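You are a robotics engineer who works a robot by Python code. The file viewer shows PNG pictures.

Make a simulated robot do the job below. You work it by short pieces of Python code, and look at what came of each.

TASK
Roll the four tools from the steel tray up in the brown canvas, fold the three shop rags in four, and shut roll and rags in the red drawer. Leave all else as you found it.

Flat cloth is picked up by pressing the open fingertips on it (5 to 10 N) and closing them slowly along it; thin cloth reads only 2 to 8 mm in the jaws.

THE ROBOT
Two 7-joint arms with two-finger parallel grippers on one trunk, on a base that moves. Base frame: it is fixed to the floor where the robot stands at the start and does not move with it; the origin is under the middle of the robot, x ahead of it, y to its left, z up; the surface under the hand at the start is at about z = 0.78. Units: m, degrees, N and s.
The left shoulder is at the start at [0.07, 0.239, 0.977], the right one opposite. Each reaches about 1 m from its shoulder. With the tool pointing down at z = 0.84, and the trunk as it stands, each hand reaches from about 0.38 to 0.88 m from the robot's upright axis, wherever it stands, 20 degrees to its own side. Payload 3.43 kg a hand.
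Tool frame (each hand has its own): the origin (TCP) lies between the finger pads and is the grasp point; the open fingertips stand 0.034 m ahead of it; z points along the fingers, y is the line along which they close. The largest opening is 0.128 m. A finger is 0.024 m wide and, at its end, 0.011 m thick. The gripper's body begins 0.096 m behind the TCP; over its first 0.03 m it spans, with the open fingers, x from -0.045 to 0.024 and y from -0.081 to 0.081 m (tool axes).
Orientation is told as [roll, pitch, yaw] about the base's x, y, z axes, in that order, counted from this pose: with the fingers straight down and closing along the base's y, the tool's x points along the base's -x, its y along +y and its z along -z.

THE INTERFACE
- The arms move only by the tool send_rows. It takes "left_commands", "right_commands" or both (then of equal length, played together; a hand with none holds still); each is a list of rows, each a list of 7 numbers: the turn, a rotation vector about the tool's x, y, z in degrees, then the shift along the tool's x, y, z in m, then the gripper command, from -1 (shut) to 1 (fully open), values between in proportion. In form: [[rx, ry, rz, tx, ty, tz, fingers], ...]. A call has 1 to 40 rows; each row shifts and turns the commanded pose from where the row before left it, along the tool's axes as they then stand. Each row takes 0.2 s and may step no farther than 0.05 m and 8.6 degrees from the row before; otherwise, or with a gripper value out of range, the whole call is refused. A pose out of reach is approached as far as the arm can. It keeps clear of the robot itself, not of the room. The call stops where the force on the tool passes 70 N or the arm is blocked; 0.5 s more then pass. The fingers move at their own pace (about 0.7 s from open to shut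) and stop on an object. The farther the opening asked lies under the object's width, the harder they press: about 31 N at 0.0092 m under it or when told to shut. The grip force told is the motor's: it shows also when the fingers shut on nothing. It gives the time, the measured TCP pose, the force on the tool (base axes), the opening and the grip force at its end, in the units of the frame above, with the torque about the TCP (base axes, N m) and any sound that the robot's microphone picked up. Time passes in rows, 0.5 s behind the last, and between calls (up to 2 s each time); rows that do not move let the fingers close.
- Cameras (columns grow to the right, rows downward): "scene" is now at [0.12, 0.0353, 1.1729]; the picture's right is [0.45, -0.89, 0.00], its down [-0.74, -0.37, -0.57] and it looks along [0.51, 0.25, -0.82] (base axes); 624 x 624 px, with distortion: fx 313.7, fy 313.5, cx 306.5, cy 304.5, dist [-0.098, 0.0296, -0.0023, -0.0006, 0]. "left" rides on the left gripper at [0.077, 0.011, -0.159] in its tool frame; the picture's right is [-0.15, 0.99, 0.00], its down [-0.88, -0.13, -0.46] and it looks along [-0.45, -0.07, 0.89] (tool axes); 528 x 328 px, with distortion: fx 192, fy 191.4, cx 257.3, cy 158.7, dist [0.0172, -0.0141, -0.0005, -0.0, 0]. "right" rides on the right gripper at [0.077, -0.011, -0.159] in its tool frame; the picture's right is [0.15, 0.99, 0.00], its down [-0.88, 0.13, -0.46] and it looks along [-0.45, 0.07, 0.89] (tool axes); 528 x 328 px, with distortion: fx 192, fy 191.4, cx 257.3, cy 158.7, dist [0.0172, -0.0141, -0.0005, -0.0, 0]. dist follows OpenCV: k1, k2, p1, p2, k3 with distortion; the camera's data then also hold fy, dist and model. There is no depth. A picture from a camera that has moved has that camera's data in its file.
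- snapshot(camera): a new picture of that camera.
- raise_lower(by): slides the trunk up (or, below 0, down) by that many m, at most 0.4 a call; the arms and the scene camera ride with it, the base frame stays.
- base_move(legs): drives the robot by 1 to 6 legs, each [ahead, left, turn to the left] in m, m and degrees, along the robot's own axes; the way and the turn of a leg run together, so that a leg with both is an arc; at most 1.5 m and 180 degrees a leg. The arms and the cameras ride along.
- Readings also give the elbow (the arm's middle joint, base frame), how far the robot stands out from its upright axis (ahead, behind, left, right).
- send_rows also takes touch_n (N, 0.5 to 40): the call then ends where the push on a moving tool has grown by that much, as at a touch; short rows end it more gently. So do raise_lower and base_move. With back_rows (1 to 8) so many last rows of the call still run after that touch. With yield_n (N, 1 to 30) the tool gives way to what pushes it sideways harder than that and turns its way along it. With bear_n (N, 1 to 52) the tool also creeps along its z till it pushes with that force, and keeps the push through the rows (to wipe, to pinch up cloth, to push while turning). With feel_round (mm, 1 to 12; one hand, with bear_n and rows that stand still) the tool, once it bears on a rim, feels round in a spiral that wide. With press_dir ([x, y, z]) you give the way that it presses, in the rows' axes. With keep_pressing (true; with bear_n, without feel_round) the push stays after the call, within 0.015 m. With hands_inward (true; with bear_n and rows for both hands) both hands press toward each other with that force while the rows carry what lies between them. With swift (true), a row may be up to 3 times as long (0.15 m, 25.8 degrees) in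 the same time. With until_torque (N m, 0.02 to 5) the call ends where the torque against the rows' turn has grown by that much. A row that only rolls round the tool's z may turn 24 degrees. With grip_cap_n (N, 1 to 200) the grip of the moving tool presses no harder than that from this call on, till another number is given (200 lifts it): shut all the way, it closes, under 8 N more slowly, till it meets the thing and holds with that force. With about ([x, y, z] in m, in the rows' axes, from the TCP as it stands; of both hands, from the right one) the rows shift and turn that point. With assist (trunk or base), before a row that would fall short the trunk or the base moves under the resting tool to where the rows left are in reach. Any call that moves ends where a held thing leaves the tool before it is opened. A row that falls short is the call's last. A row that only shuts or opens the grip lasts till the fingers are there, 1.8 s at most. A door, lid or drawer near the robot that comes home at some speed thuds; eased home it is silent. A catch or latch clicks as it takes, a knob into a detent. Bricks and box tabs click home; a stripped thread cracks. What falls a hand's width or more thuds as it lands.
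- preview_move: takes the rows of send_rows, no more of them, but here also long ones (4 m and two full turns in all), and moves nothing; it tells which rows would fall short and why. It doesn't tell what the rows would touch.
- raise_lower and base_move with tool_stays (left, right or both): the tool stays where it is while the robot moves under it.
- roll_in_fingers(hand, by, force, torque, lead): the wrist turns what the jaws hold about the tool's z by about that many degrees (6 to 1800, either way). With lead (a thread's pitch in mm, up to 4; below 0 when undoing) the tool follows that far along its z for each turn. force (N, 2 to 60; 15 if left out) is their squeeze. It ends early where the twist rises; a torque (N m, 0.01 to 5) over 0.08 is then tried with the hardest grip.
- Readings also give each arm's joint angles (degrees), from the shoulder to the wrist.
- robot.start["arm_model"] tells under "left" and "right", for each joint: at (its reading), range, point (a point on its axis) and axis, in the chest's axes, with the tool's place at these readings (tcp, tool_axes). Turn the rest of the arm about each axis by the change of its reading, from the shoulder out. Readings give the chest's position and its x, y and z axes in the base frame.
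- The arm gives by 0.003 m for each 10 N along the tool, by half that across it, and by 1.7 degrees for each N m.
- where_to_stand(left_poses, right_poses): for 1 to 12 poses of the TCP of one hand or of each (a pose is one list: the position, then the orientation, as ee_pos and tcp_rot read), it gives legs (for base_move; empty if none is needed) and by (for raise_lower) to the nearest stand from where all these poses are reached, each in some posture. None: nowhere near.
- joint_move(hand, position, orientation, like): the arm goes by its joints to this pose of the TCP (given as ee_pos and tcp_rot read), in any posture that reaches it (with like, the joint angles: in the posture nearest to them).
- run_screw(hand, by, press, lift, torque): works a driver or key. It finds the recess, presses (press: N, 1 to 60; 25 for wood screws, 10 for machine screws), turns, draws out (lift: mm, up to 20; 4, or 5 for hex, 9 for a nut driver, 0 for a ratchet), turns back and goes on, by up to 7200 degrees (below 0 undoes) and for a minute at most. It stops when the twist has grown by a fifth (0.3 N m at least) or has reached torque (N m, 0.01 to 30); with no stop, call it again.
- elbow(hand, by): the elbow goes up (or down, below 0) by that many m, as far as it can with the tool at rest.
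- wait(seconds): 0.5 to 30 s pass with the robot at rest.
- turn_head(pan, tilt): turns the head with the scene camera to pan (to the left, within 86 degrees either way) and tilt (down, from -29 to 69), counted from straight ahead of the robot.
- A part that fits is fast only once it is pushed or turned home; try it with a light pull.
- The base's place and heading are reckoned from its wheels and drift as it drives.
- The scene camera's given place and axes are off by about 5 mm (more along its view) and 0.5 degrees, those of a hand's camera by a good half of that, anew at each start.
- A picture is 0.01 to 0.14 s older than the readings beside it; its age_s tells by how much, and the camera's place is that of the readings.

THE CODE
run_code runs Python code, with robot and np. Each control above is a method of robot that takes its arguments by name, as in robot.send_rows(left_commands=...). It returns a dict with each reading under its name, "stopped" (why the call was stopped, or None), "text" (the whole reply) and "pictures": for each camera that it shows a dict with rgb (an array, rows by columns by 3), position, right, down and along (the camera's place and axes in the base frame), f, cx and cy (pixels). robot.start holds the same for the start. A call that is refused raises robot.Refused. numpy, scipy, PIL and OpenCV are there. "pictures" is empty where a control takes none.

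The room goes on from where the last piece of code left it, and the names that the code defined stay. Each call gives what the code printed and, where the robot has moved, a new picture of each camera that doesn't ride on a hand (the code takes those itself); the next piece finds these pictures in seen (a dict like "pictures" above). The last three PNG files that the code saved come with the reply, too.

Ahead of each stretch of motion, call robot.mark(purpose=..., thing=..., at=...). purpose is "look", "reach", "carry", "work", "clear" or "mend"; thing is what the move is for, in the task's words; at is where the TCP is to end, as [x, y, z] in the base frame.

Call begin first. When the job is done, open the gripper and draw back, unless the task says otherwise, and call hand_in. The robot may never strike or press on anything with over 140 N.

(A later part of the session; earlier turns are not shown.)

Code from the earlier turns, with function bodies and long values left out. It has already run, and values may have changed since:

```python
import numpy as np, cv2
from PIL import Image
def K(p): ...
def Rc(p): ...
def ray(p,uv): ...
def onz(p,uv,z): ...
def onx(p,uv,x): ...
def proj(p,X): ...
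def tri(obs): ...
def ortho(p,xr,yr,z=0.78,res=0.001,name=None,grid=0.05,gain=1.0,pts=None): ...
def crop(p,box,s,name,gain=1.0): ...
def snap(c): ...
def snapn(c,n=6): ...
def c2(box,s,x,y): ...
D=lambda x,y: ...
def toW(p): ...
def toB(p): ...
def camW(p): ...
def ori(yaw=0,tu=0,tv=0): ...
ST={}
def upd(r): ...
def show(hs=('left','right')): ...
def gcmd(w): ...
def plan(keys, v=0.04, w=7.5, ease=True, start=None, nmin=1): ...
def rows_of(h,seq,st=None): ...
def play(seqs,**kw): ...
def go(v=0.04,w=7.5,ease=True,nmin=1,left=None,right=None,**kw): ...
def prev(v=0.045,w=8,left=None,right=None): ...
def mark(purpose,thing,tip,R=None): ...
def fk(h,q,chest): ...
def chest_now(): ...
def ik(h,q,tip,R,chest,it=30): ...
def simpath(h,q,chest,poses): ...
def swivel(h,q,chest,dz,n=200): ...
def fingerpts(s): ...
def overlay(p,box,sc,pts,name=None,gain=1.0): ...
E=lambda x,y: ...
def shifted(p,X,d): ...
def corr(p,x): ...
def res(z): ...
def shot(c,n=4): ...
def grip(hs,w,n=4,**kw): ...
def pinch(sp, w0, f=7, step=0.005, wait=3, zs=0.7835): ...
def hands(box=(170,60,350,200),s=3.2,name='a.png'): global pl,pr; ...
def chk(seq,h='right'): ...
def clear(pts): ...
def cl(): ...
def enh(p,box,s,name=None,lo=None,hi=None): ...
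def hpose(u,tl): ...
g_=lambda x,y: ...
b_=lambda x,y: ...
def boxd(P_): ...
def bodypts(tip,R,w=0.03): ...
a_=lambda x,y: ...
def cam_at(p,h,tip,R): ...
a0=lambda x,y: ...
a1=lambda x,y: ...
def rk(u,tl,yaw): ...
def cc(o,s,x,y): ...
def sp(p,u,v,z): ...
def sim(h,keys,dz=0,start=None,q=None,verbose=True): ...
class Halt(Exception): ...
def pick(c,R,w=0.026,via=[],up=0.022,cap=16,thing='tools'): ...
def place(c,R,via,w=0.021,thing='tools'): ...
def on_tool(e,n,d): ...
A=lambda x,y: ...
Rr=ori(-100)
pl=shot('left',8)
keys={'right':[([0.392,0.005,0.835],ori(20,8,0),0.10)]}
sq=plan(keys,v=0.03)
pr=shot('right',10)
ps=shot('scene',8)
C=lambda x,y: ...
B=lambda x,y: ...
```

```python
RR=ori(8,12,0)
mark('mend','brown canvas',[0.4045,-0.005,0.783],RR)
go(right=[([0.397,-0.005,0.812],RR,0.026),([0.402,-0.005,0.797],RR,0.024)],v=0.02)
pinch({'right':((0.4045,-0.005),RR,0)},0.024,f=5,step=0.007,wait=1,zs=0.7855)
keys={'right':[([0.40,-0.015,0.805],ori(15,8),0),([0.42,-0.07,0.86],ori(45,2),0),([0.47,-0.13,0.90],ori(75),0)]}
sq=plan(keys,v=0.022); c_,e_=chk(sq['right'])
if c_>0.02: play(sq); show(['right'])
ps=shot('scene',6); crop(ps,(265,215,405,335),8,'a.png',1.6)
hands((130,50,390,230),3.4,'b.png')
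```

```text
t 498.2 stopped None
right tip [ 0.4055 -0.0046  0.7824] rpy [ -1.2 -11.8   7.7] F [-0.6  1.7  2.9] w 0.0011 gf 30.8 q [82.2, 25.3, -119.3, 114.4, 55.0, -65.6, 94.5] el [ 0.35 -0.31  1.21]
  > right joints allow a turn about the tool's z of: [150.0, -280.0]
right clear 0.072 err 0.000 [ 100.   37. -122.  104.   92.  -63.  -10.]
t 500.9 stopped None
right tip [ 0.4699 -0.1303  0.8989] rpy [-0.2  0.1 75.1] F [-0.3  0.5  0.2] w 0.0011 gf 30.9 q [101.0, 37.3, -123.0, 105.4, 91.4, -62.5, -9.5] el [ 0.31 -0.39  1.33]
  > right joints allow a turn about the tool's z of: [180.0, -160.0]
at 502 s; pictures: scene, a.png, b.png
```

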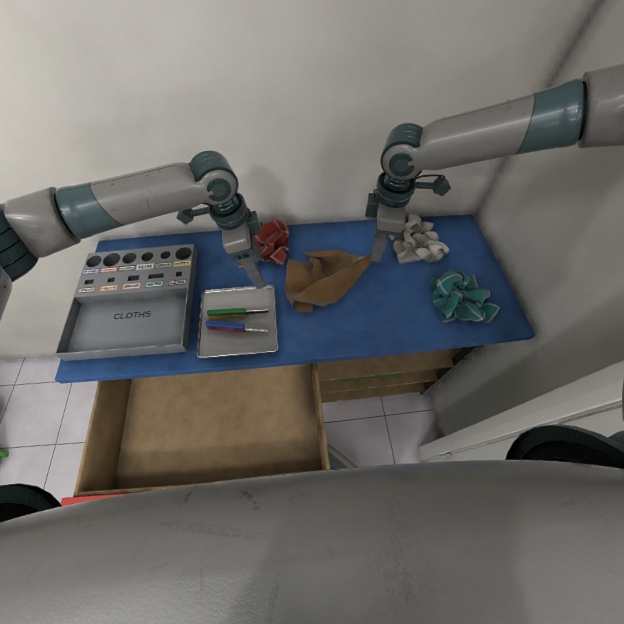

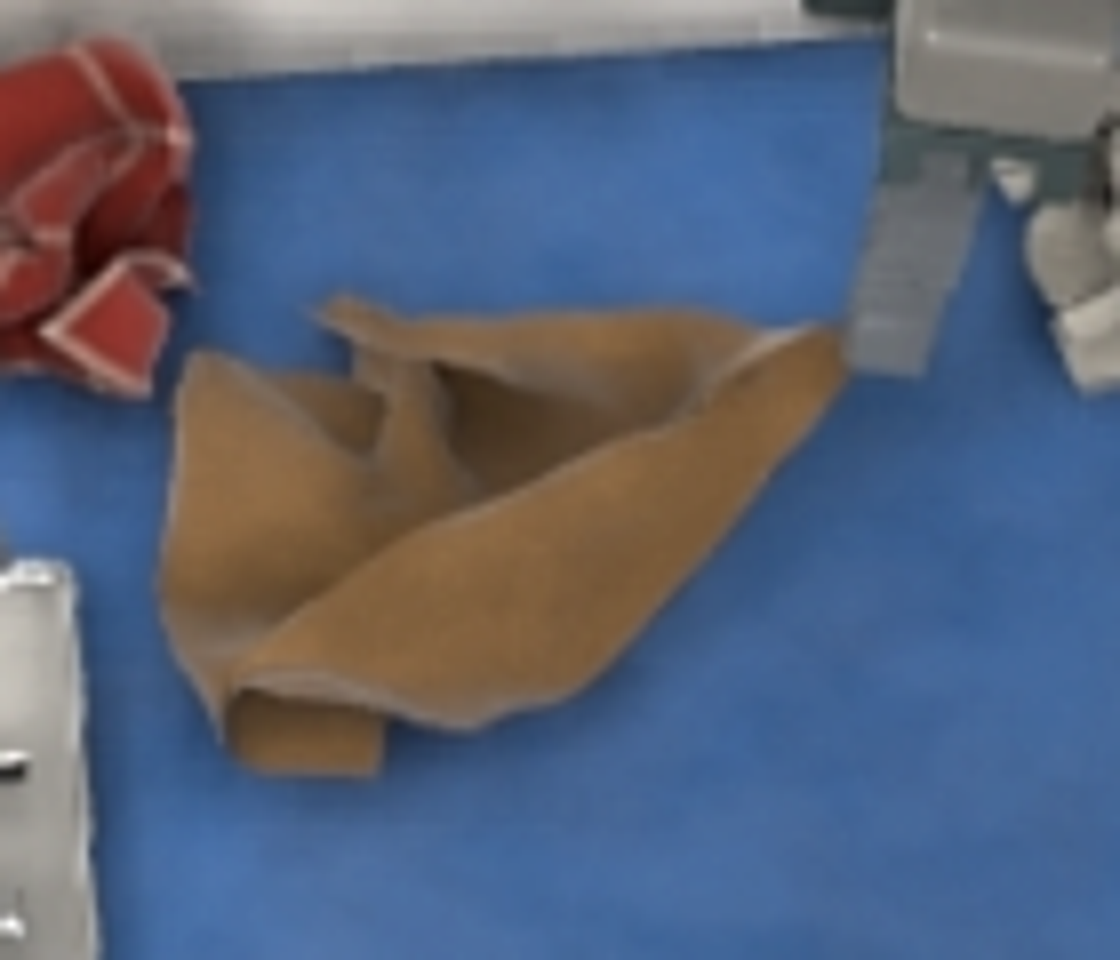

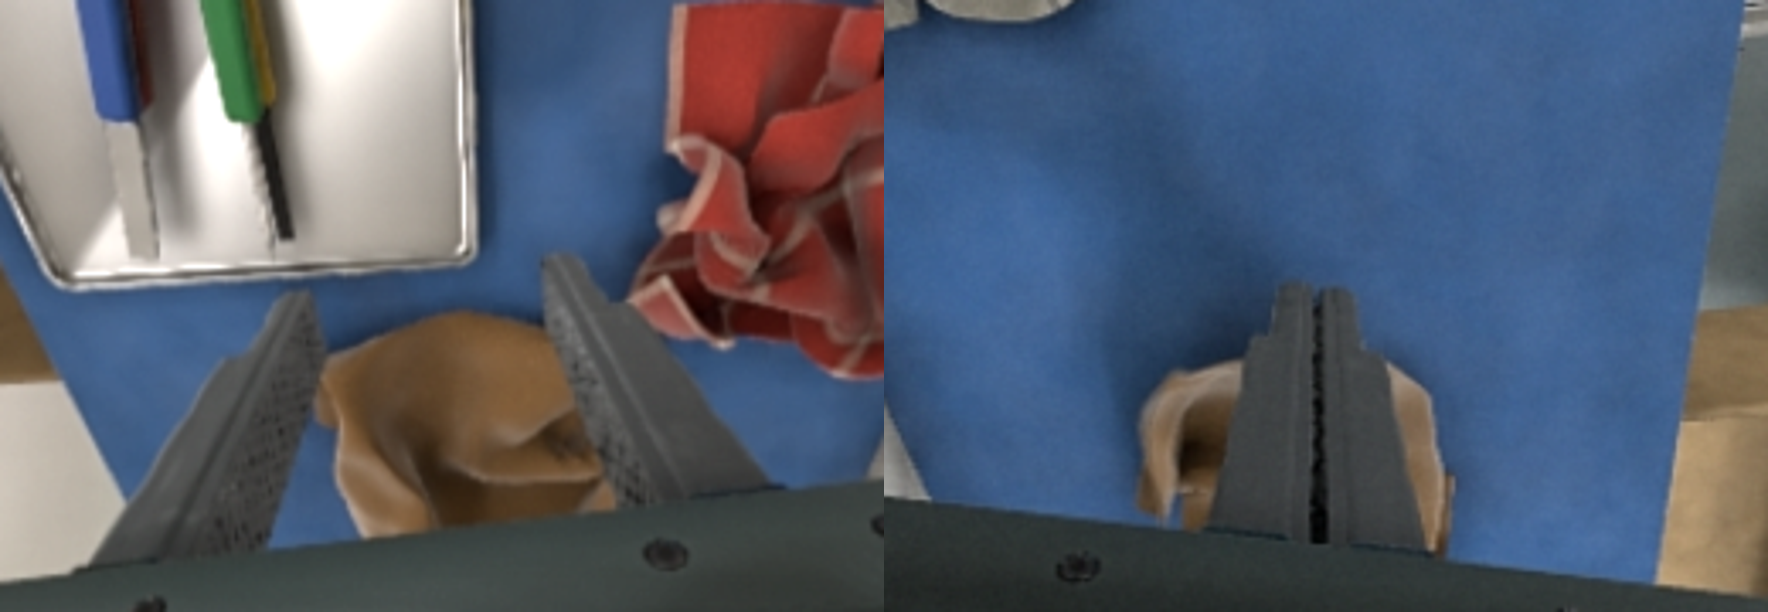

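```python
mark('mend','brown canvas',[0.57,0.025,0.79],ori(-90))
go(left=[([0.53,0.08,0.875],ori(-88,0,-4),0.06),([0.567,0.035,0.858],ori(-90),0.055)],v=0.035); show(['left'])
pl=shot('left',8); pr=shot('right',8); ps2=shot('scene',6)
crop(pl,(200,100,320,210),9,'a.png',1.7)
crop(pr,(190,130,290,215),9,'b.png',1.7)
```

```text
t 503.8 stopped None
left tip [0.5666 0.0348 0.8577] rpy [  0.    0.1 -90.1] F [ 0.  -0.1  0. ] w 0.0562 gf 0.0 q [76.5, 1.7, -89.8, 61.8, 78.0, -83.4, -29.6] el [0.37 0.31 1.18]
  > left joints allow a turn about the tool's z of: [140.0, -230.0]
at 504 s; pictures: scene, a.png, b.png
```

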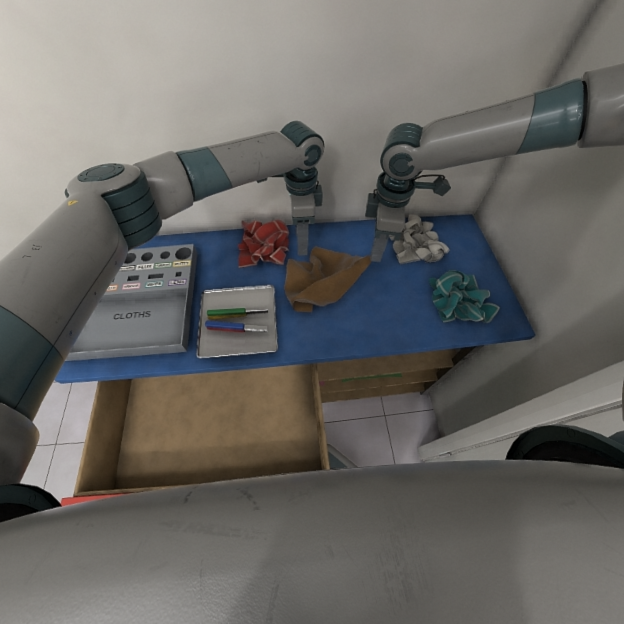

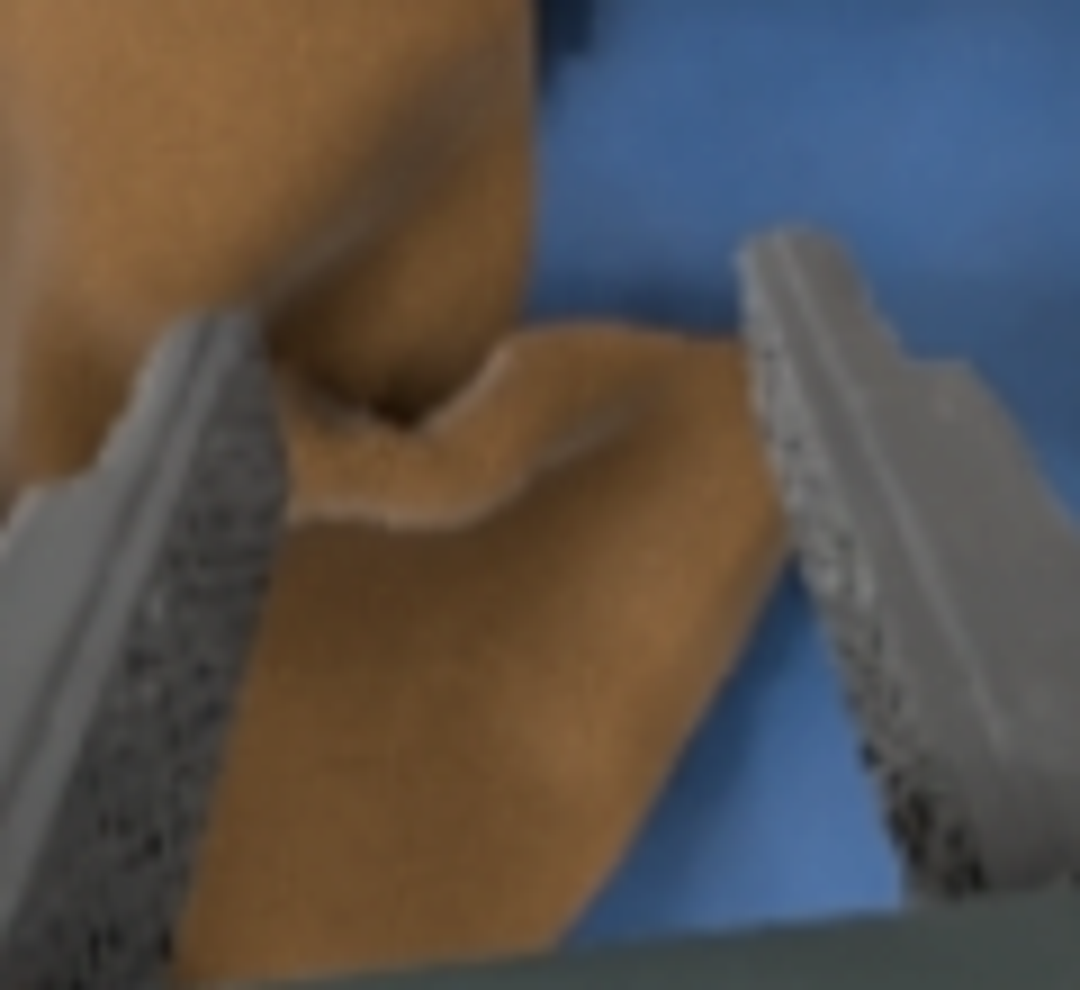

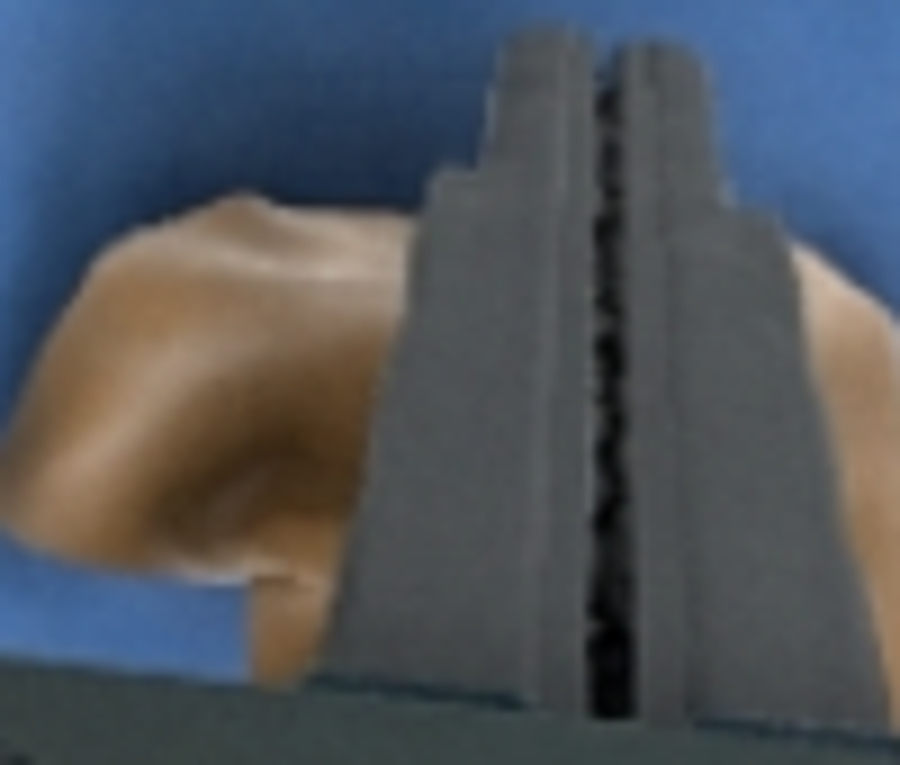

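```python
ps=shot('scene',10)
ims=[ortho(p,(0.48,0.66),(-0.10,0.11),z=0.785,res=0.0003,grid=0.02,gain=1.6) for p in (ps,pl)]
Image.fromarray(np.hstack(ims)).save('a.png')
```

```text
at 504 s; pictures: a.png
```

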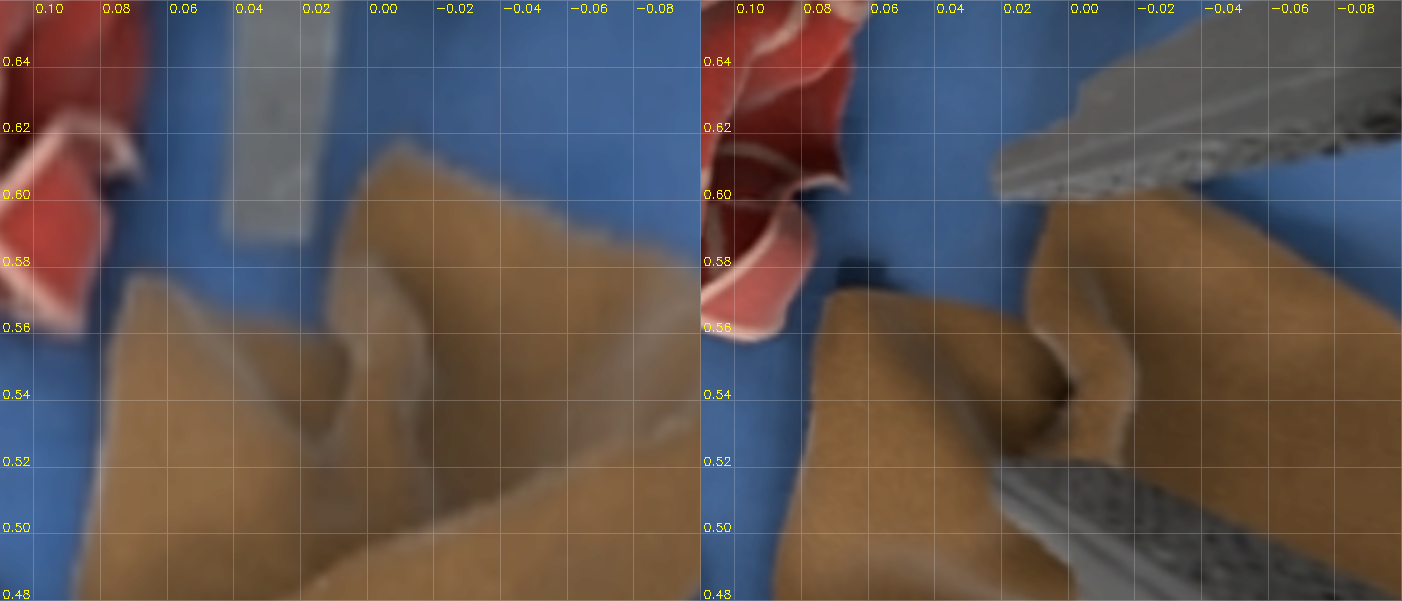

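```python
RL=ori(-155,10,-6)
c=(0.603,-0.0135)
print(bodypts(np.array([c[0],c[1],0.781]),RL,0.05)[:,0].max())
keys={'left':[([0.598,-0.006,0.83],ori(-140,8,-5),0.05),([c[0]-0.003,c[1]+0.002,0.805],RL,0.048)]}
sq=plan(keys,v=0.03); c_,e_=chk(sq['left'],'left')
if e_<0.002 and bodypts(np.array([c[0],c[1],0.781]),RL,0.05)[:,0].max()<0.705:
    play(sq)
    pinch({'left':(c,RL,0)},0.048,f=7,step=0.007,wait=2,zs=0.788)
    pl=shot('left'); crop(pl,(170,70,350,210),5,'a.png',1.6)
```

```text
0.6855494715263903
left clear 0.093 err 0.000 [ 74.  -1. -96.  57.  73. -67. -93.]
t 512.2 stopped None
left tip [ 0.604  -0.0139  0.7837] rpy [   9.6    6.1 -154.1] F [-1.7  1.2  7.4] w 0.0019 gf 29.1 q [72.0, -3.4, -95.9, 52.4, 72.7, -65.1, -94.8] el [0.36 0.27 1.14]
  > left joints allow a turn about the tool's z of: [70.0, -290.0]
at 512 s; pictures: scene, a.png
```

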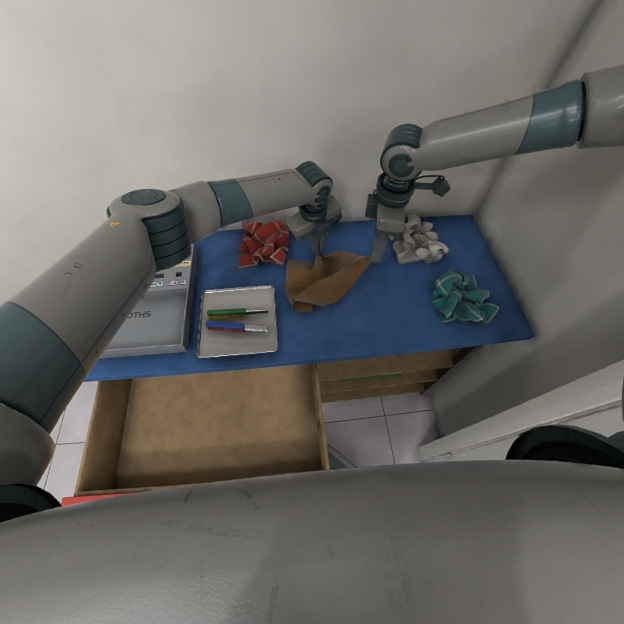

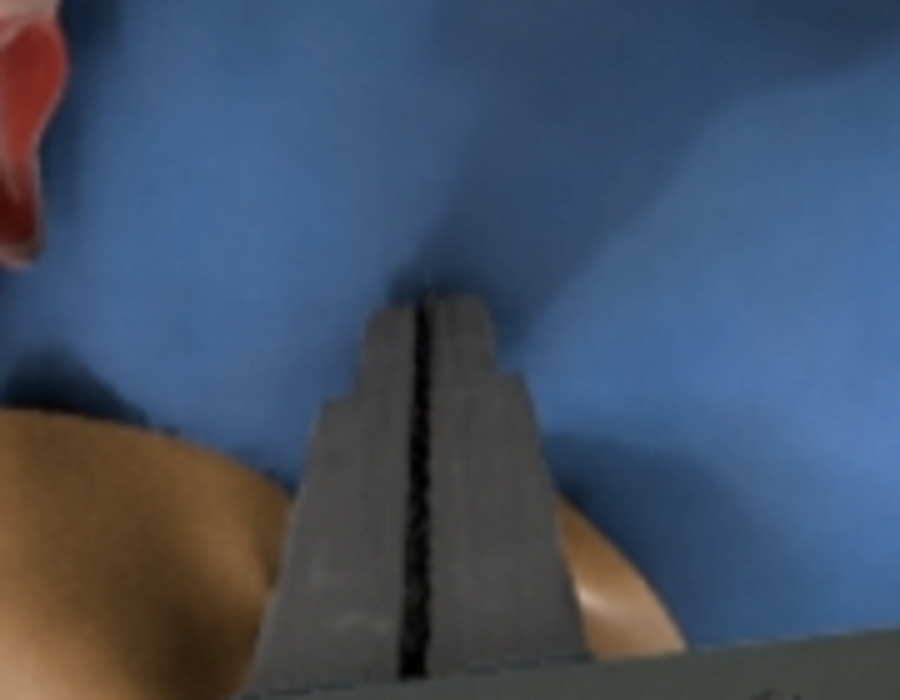

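```python
mark('mend','brown canvas',[0.58,0.047,1.11],ori(-90))
keys={'left':[([0.60,-0.008,0.82],ori(-145,8,-4),0),([0.59,0.025,0.90],ori(-115,3),0),([0.58,0.047,1.0],ori(-90),0),([0.58,0.047,1.11],ori(-90),0)],
      'right':[([0.482,-0.138,0.905],ori(78),0),([0.525,-0.16,0.935],ori(86),0),([0.58,-0.168,1.0],ori(90),0),([0.58,-0.168,1.11],ori(90),0)]}
sq=plan(keys,v=0.028); c_,e_=chk(sq['right']); chk(sq['left'],'left')
print(max(np.linalg.norm(a[0]-b[0]) for a,b in zip(sq['left'],sq['right'])))
if c_>0.02:
    play(sq); show(['left','right'])
    ps=shot('scene',6); crop(ps,(260,120,440,320),5.5,'a.png',1.6)
    hands((130,50,390,230),3.4,'b.png')
```

```text
right clear 0.070 err 0.000 [ 113.   34. -114.   79.  111.  -83.  -49.]
left clear 0.080 err 0.000 [  95.    2.  -81.   61.   90. -100.  -31.]
0.21506588416842937
t 516.1 stopped None
left tip [0.5785 0.0461 1.1078] rpy [  0.3   0.2 -90.3] F [ 0.2 -0.3  0. ] w 0.0019 gf 29.1 q [95.3, 2.7, -81.2, 62.9, 90.1, -100.2, -30.1] el [0.38 0.32 1.32]
right tip [ 0.5801 -0.1688  1.11  ] rpy [-0.  -0.2 90.1] F [0.2 0.2 0. ] w 0.0011 gf 31.2 q [113.1, 34.5, -113.6, 80.5, 110.3, -83.5, -48.8] el [ 0.3  -0.37  1.41]
  > left joints allow a turn about the tool's z of: [140.0, -200.0]
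  > right joints allow a turn about the tool's z of: [230.0, -120.0]
at 517 s; pictures: scene, a.png, b.png
```

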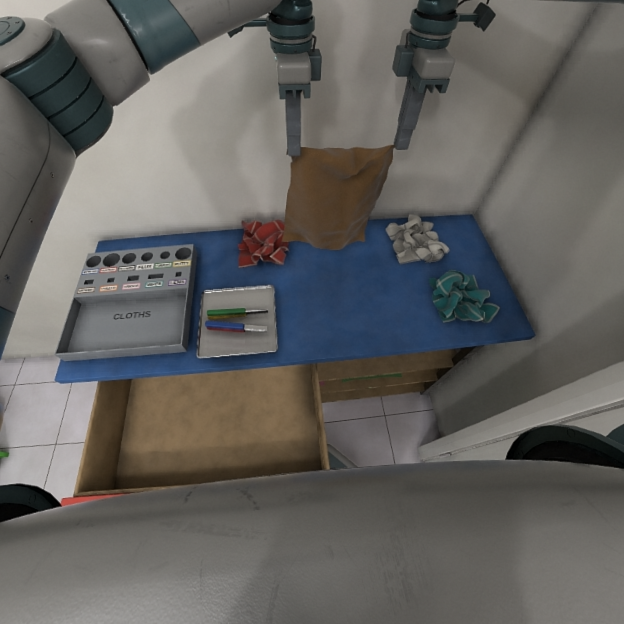

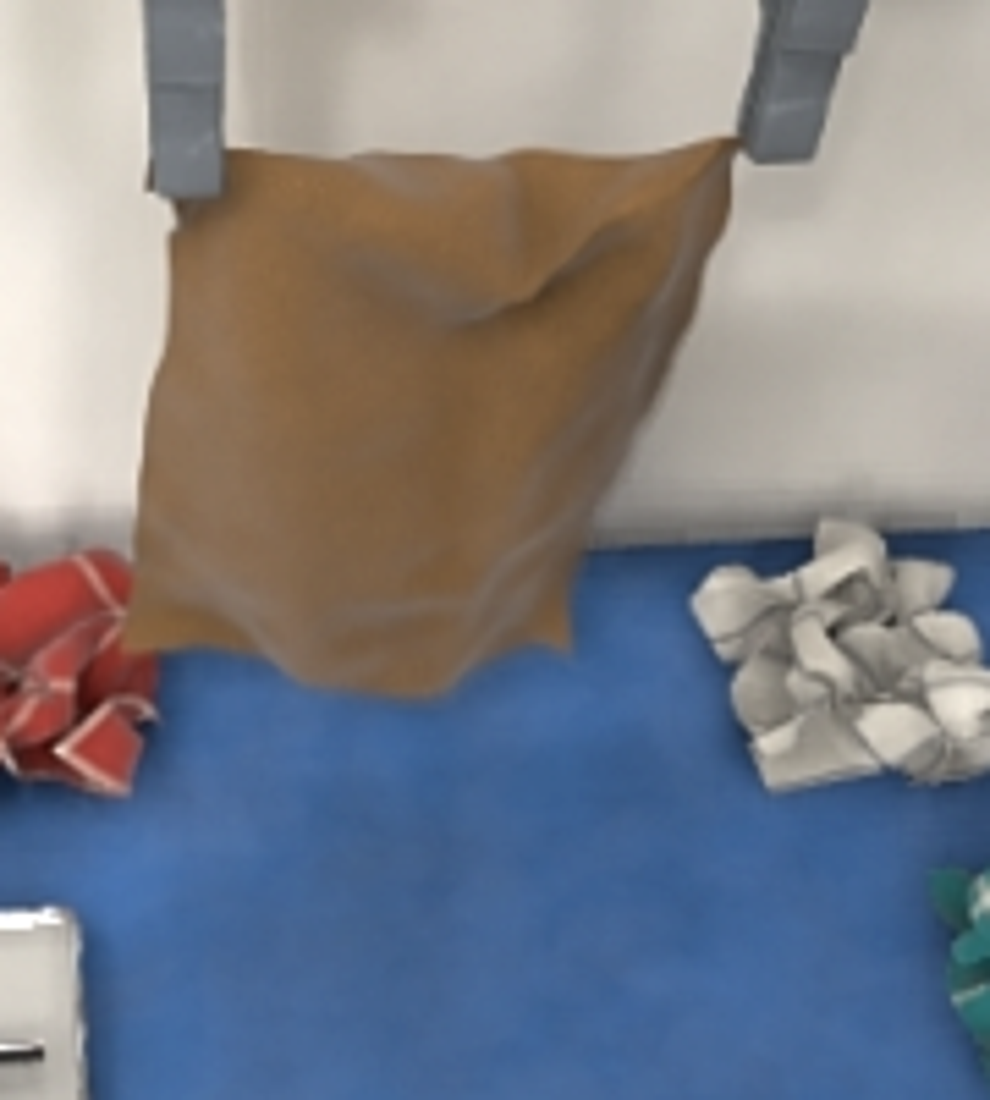

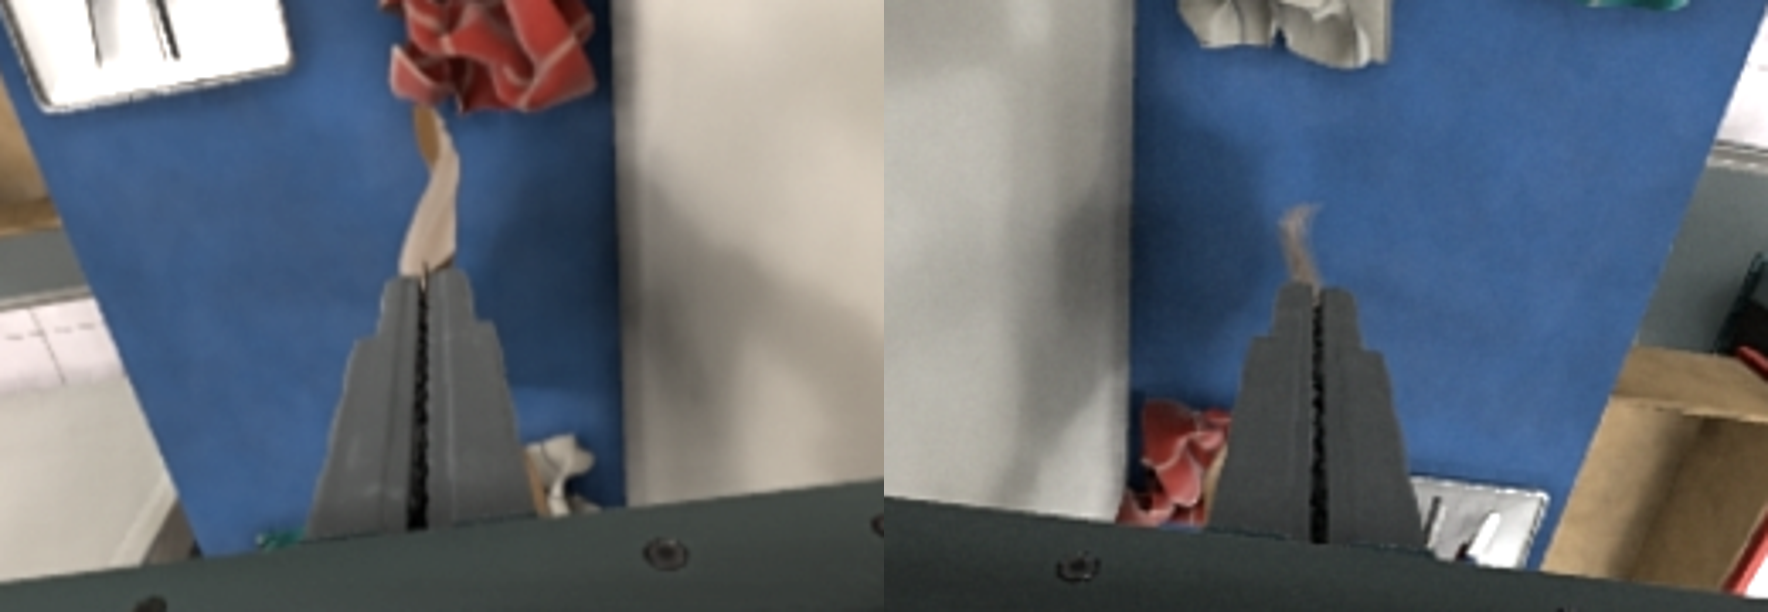

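```python
ps=shot('scene',6); hands((130,50,390,230),3.4,'b.png'); crop(ps,(260,120,440,320),5.5,'a.png',1.6)
B=lambda x,y:(ps,c2((260,120),5.5,x,y)); A=lambda x,y:(pl,c2((130,50),3.4,x,y)); C=lambda x,y:(pr,c2((130,50),3.4,x-884,y))
print(tri([B(125,650),A(418,103)])); print(tri([B(570,655),C(1322,206)]))
```

```text
(array([0.5776, 0.0842, 0.869 ]), [array([-1. ,  0.2]), array([0.3, 1.3])])
(array([ 0.5759, -0.1382,  0.8431]), [array([2.1, 1. ]), array([-1.6,  2.1])])
at 519 s; pictures: b.png, a.png
```

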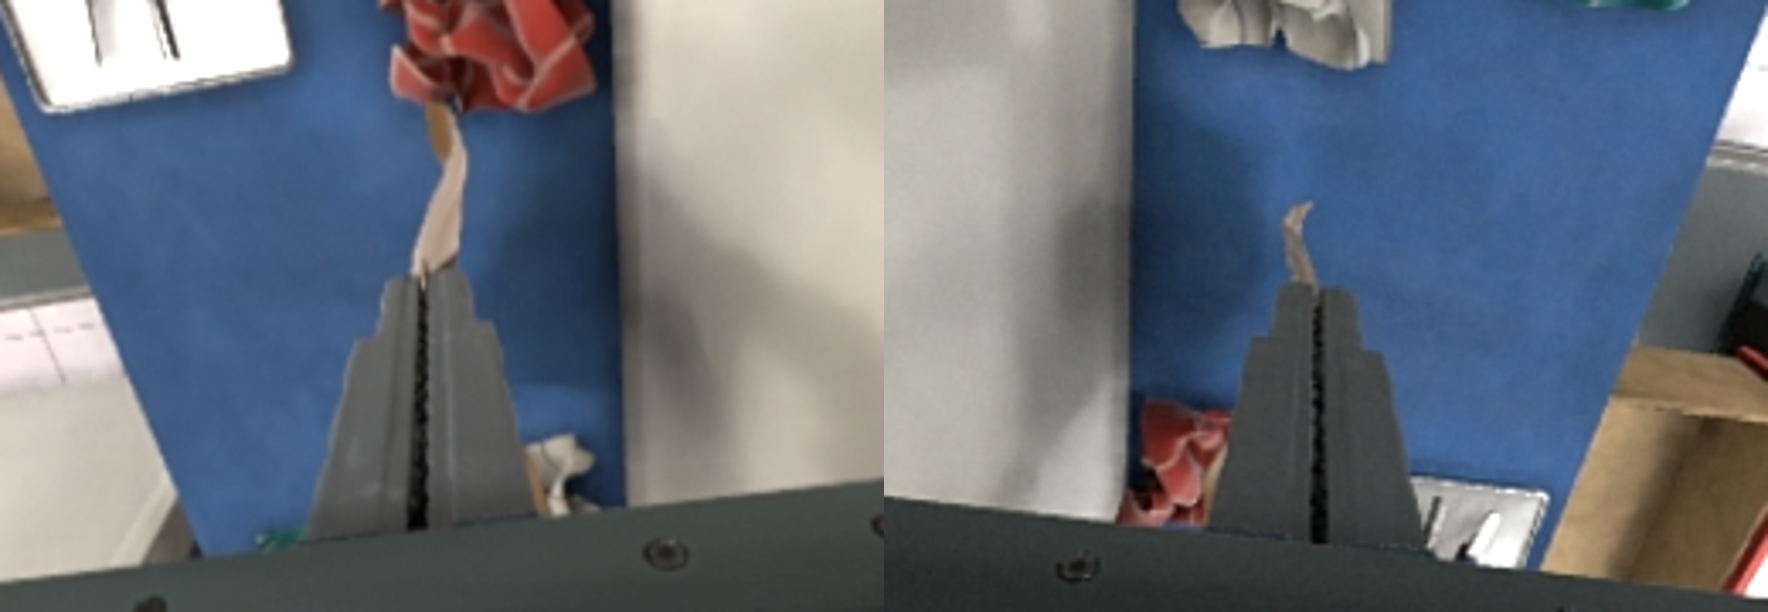

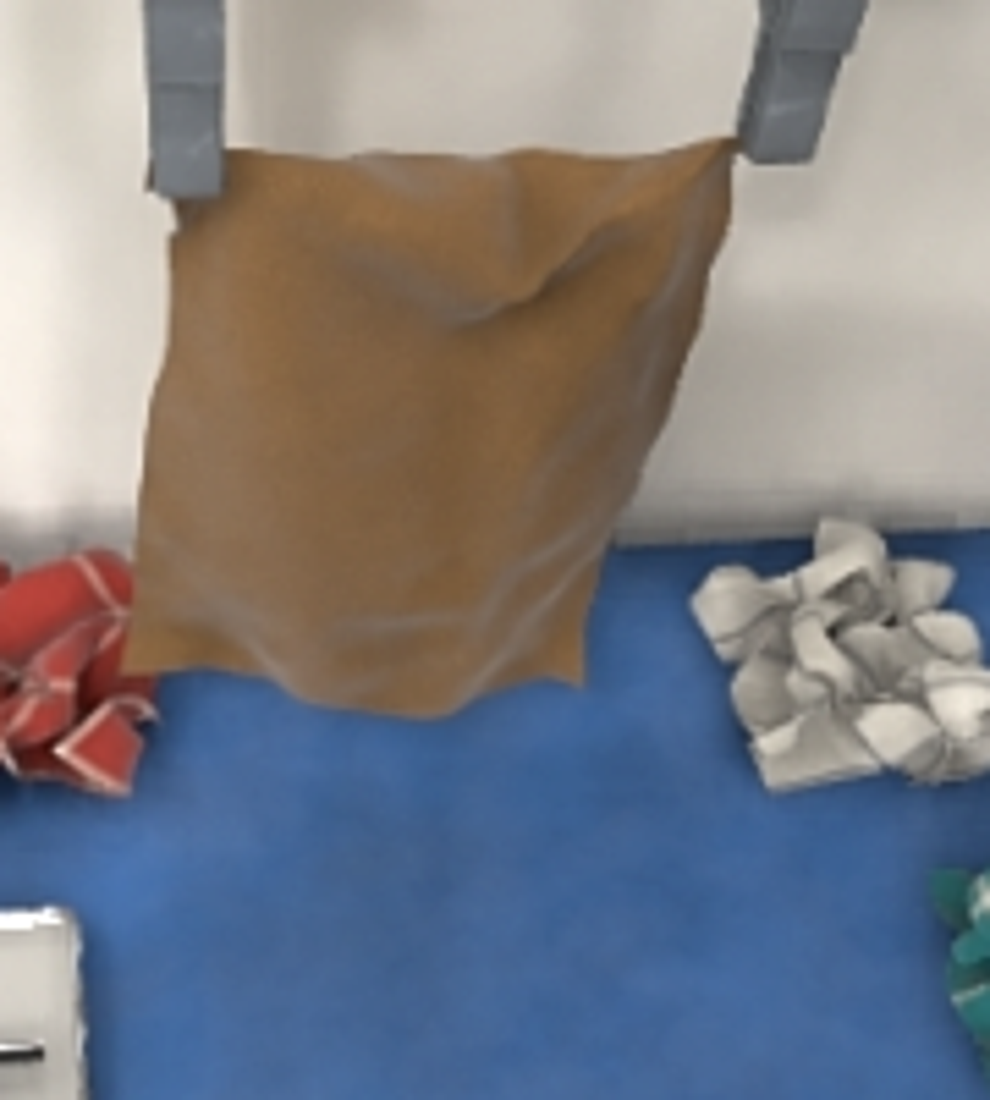

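```python
mark('mend','brown canvas',[0.35,0.06,0.788],ori(-50))
keys={'left':[([0.628,0.014,1.085],ori(-90,4),0),([0.625,0.012,1.05],ori(-90,4),0),([0.575,0.018,1.018],ori(-90,2),0),([0.46,0.042,0.905],ori(-80),0),([0.385,0.056,0.815],ori(-60),0),([0.35,0.06,0.788],ori(-50),0)],
      'right':[([0.628,-0.204,1.085],ori(90,4),0),([0.625,-0.206,1.05],ori(90,4),0),([0.575,-0.20,1.018],ori(90,2),0),([0.46,-0.176,0.905],ori(80,-2,-3),0),([0.385,-0.162,0.815],ori(62,-4,-5),0),([0.35,-0.158,0.788],ori(52,-4,-5),0)]}
sq=plan(keys,v=0.022); c_,e_=chk(sq['right']); chk(sq['left'],'left')
if c_>0.02:
    play(sq); show(['left','right']); cl()
    ps=shot('scene',6); ortho(ps,(0.30,0.70),(-0.24,0.12),z=0.784,res=0.0004,grid=0.02,gain=1.6,name='a.png')
```

```text
right clear 0.046 err 0.000 [  86.   41. -123.  116.   73.  -66.   28.]
left clear 0.051 err 0.000 [ 65.  14. -95. 105.  64. -86.  43.]
t 524.6 stopped None
left tip [0.3494 0.0596 0.7875] rpy [ -0.2   0.3 -50. ] F [ 0.4 -0.5 -0.1] w 0.0019 gf 29.6 q [64.7, 13.2, -94.3, 104.6, 63.7, -86.9, 42.8] el [0.33 0.4  1.09]
right tip [ 0.3507 -0.1563  0.7887] rpy [-0.1  6.2 51.9] F [ 1.7 -0.   4.7] w 0.0011 gf 31.0 q [87.9, 40.5, -125.4, 116.6, 73.1, -63.9, 29.2] el [ 0.3  -0.41  1.25]
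  > left joints allow a turn about the tool's z of: [220.0, -150.0]
  > right joints allow a turn about the tool's z of: [150.0, -200.0]
clear now 0.050 stands out [0.55, 0.3, 0.36, 0.58] chest [-0.1123  0.0868  1.2759]
at 525 s; pictures: scene, a.png
```

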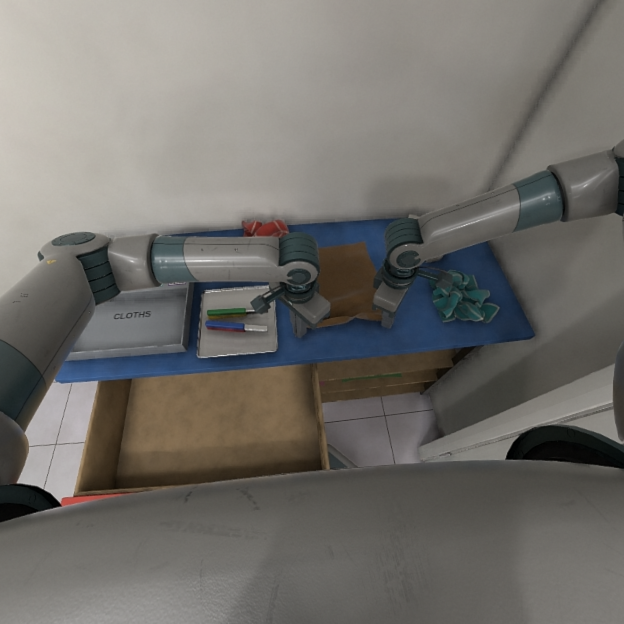

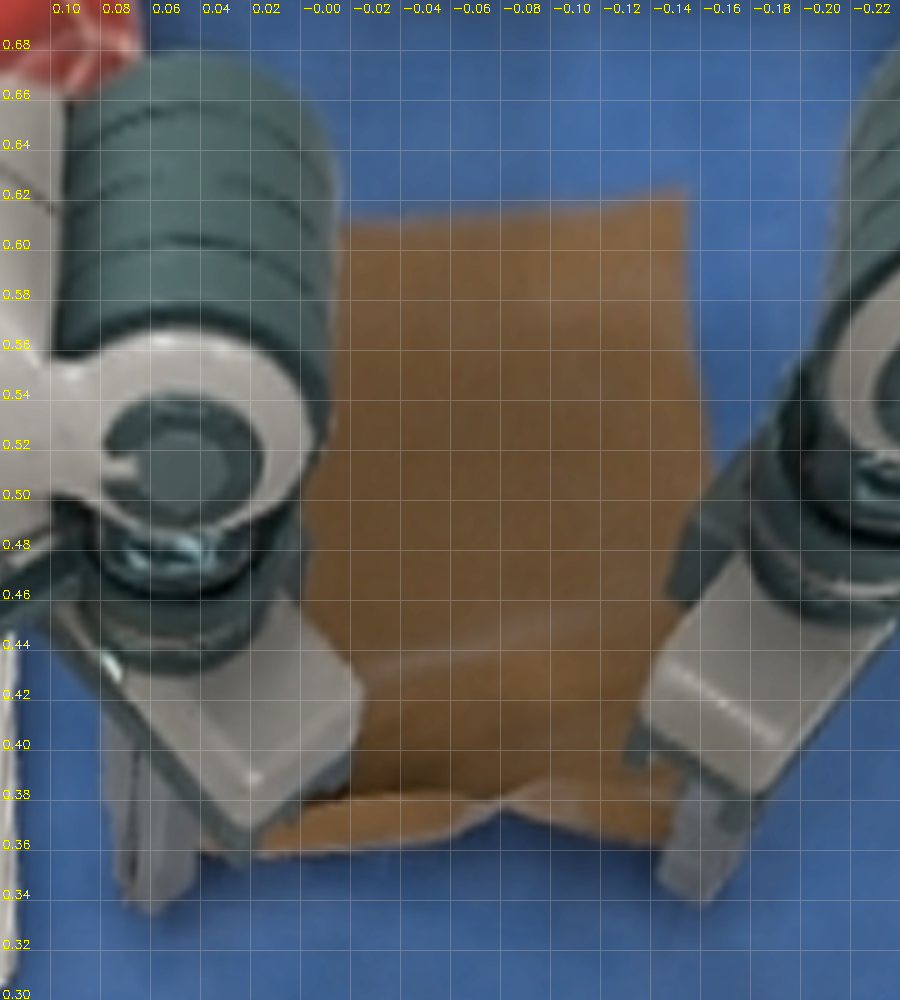

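```python
keys={'left':[([0.342,0.071,0.791],ori(-45),0)],'right':[([0.342,-0.161,0.792],ori(48,-4,-5),0)]}
go(**keys,v=0.006); show(['left','right']); cl()
ps=shot('scene',6); ortho(ps,(0.30,0.66),(-0.22,0.12),z=0.784,res=0.0004,grid=0.02,gain=1.6,name='a.png')
```

```text
t 526.1 stopped None
left tip [0.3417 0.0685 0.7921] rpy [ -0.5  -0.5 -45.1] F [ 0.6 -4.8  0.3] w 0.0019 gf 29.1 q [64.0, 15.1, -93.4, 107.8, 62.6, -87.6, 48.4] el [0.33 0.41 1.09]
right tip [ 0.341  -0.1603  0.7911] rpy [-0.1  6.3 48.1] F [0.6 4.2 0.8] w 0.0011 gf 30.3 q [87.7, 41.8, -125.0, 118.1, 72.8, -64.6, 33.3] el [ 0.29 -0.41  1.24]
  > left joints allow a turn about the tool's z of: [230.0, -140.0]
  > right joints allow a turn about the tool's z of: [140.0, -210.0]
clear now 0.042 stands out [0.54, 0.3, 0.38, 0.59] chest [-0.1123  0.0868  1.2758]
at 526 s; pictures: scene, a.png
```

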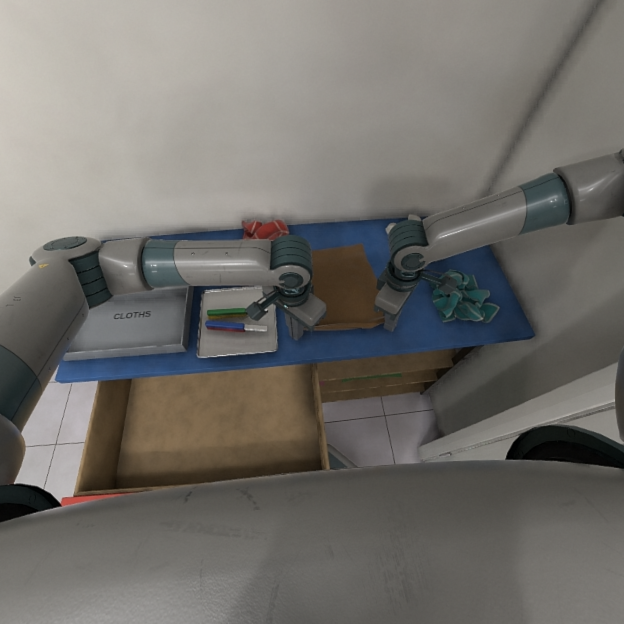

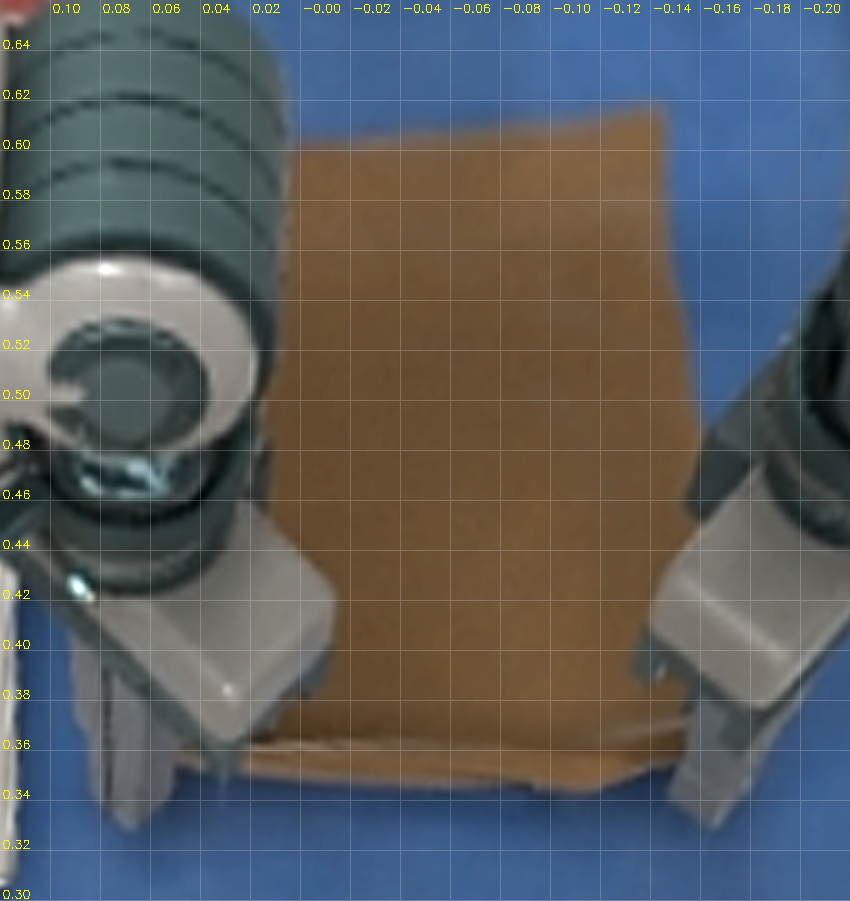

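```python
mark('mend','tools',[0.394,0.215,0.785],ori(-93))
go(left=[([0.342,0.066,0.790],ori(-45),0)],nmin=1)
go(left=[(None,None,0.022)])
keys={'left':[([0.338,0.072,0.822],ori(-50),0.03),([0.365,0.15,0.85],ori(-78),0.06),([0.392,0.215,0.838],ori(-93),0.072)]}
go(**keys,v=0.035); show(['left','right'])
ps=shot('scene',8); ortho(ps,(0.30,0.66),(-0.22,0.14),z=0.784,res=0.0004,grid=0.02,gain=1.6,name='a.png')
pl=shot('left',6); ortho(pl,(0.33,0.46),(0.11,0.31),z=0.804,res=0.0002,grid=0.01,gain=1.2,name='b.png')
```

```text
t 530.8 stopped None
left tip [0.3931 0.214  0.8372] rpy [ -0.4  -0.3 -92.9] F [ 0.2 -0.7  0.2] w 0.0711 gf 0.0 q [73.7, 33.4, -96.0, 112.9, 71.7, -81.5, -11.7] el [0.31 0.54 1.17]
right tip [ 0.3411 -0.1615  0.7908] rpy [-0.3  6.6 48. ] F [0.3 0.3 0.9] w 0.0011 gf 30.9 q [87.7, 41.7, -125.2, 118.0, 72.7, -64.8, 33.4] el [ 0.29 -0.41  1.24]
  > left joints allow a turn about the tool's z of: [160.0, -200.0]
at 531 s; pictures: scene, a.png, b.png
```

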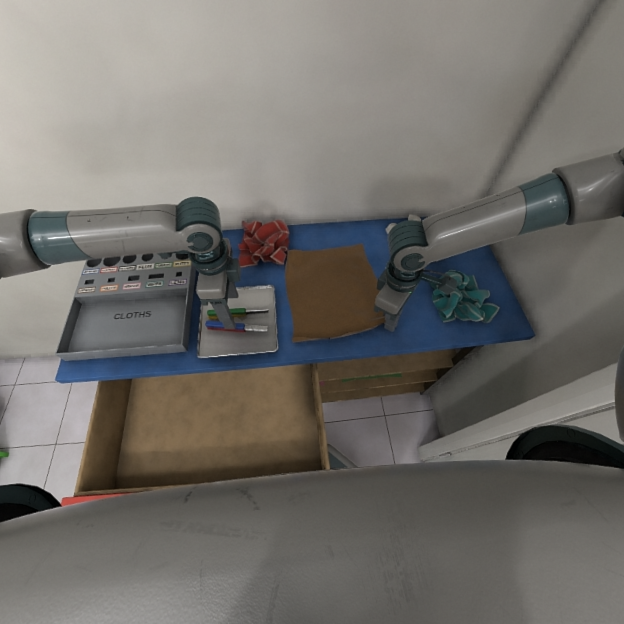

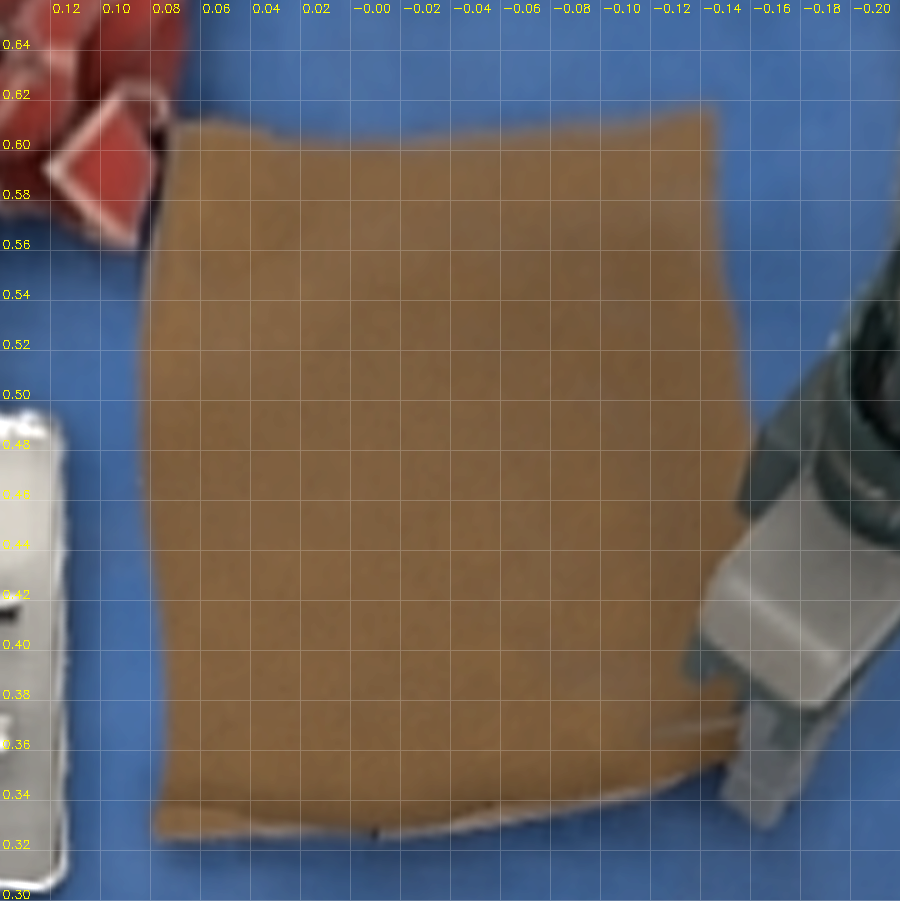

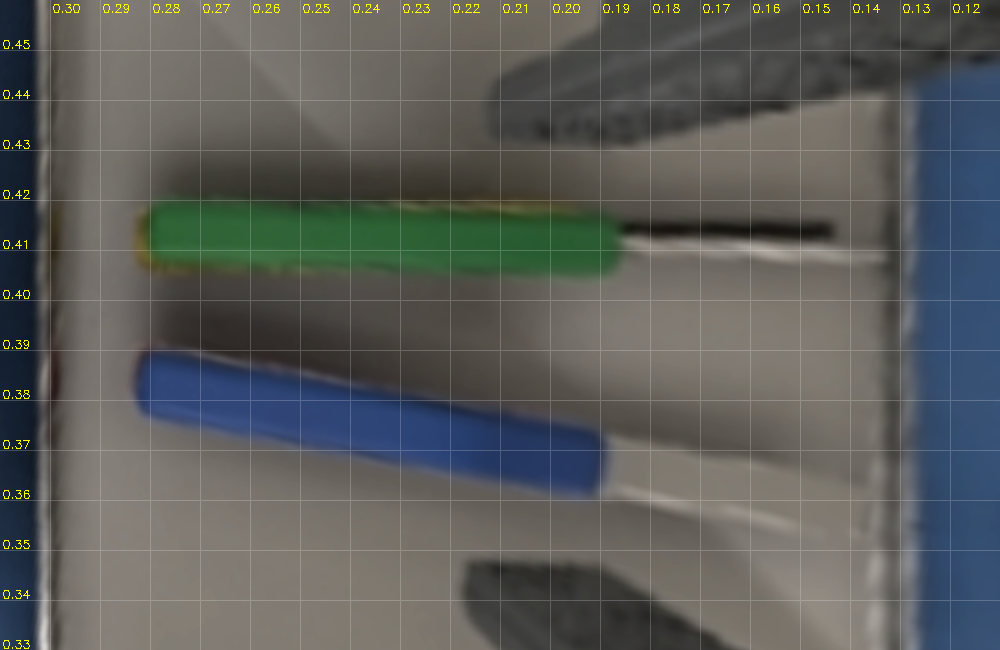

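```python
R=ori(-94)
go(left=[([0.3925,0.213,0.815],R,0.07)],v=0.025,ease=False)
r=go(left=[([0.3925,0.213,0.7862],R,0.07)],v=0.012,ease=False,touch_n=4); show(['left'])
if r['stopped']: raise Halt()
t0=ST['left']['tip']
play({'left':[(t0,R,w_) for w_ in (0.06,0.052,0.044,0.037,0.031,0.026,0.0,0.0)]},grip_cap_n=24); show(['left'])
if not 0.023<ST['left']['w']<0.028: raise Halt()
mark('mend','tools',[0.436,-0.035,0.787],ori(-87.5))
go(left=[([0.394,0.212,0.80],R,0)],v=0.01); show(['left'])
ps=shot('scene',6); pl=shot('left',6)
crop(ps,(195,280,290,360),10,'a.png',1.2)
crop(pl,(190,40,330,210),5,'b.png',1.2)
```

```text
t 533.1 stopped None
left tip [0.3925 0.212  0.7866] rpy [  0.   -0.1 -94.1] F [ 0.1 -0.2  0.2] w 0.0711 gf 0.0 q [69.9, 32.1, -98.8, 109.2, 66.8, -77.7, -13.4] el [0.31 0.53 1.14]
  > left joints allow a turn about the tool's z of: [170.0, -210.0]
t 540.3 stopped None
left tip [0.392  0.2119 0.7861] rpy [  0.   -0.1 -94.1] F [-0.3 -0.3 -0.4] w 0.0262 gf 21.1 q [69.8, 32.0, -98.8, 109.2, 66.7, -77.7, -13.3] el [0.31 0.53 1.14]
  > left joints allow a turn about the tool's z of: [170.0, -210.0]
t 541.3 stopped None
left tip [0.3941 0.2124 0.7999] rpy [  0.   -0.1 -94.1] F [-0.  -0.6 -0.7] w 0.0262 gf 21.1 q [70.9, 32.3, -98.1, 110.0, 68.0, -78.7, -13.3] el [0.31 0.53 1.15]
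  > left joints allow a turn about the tool's z of: [160.0, -210.0]
at 542 s; pictures: scene, a.png, b.png
```

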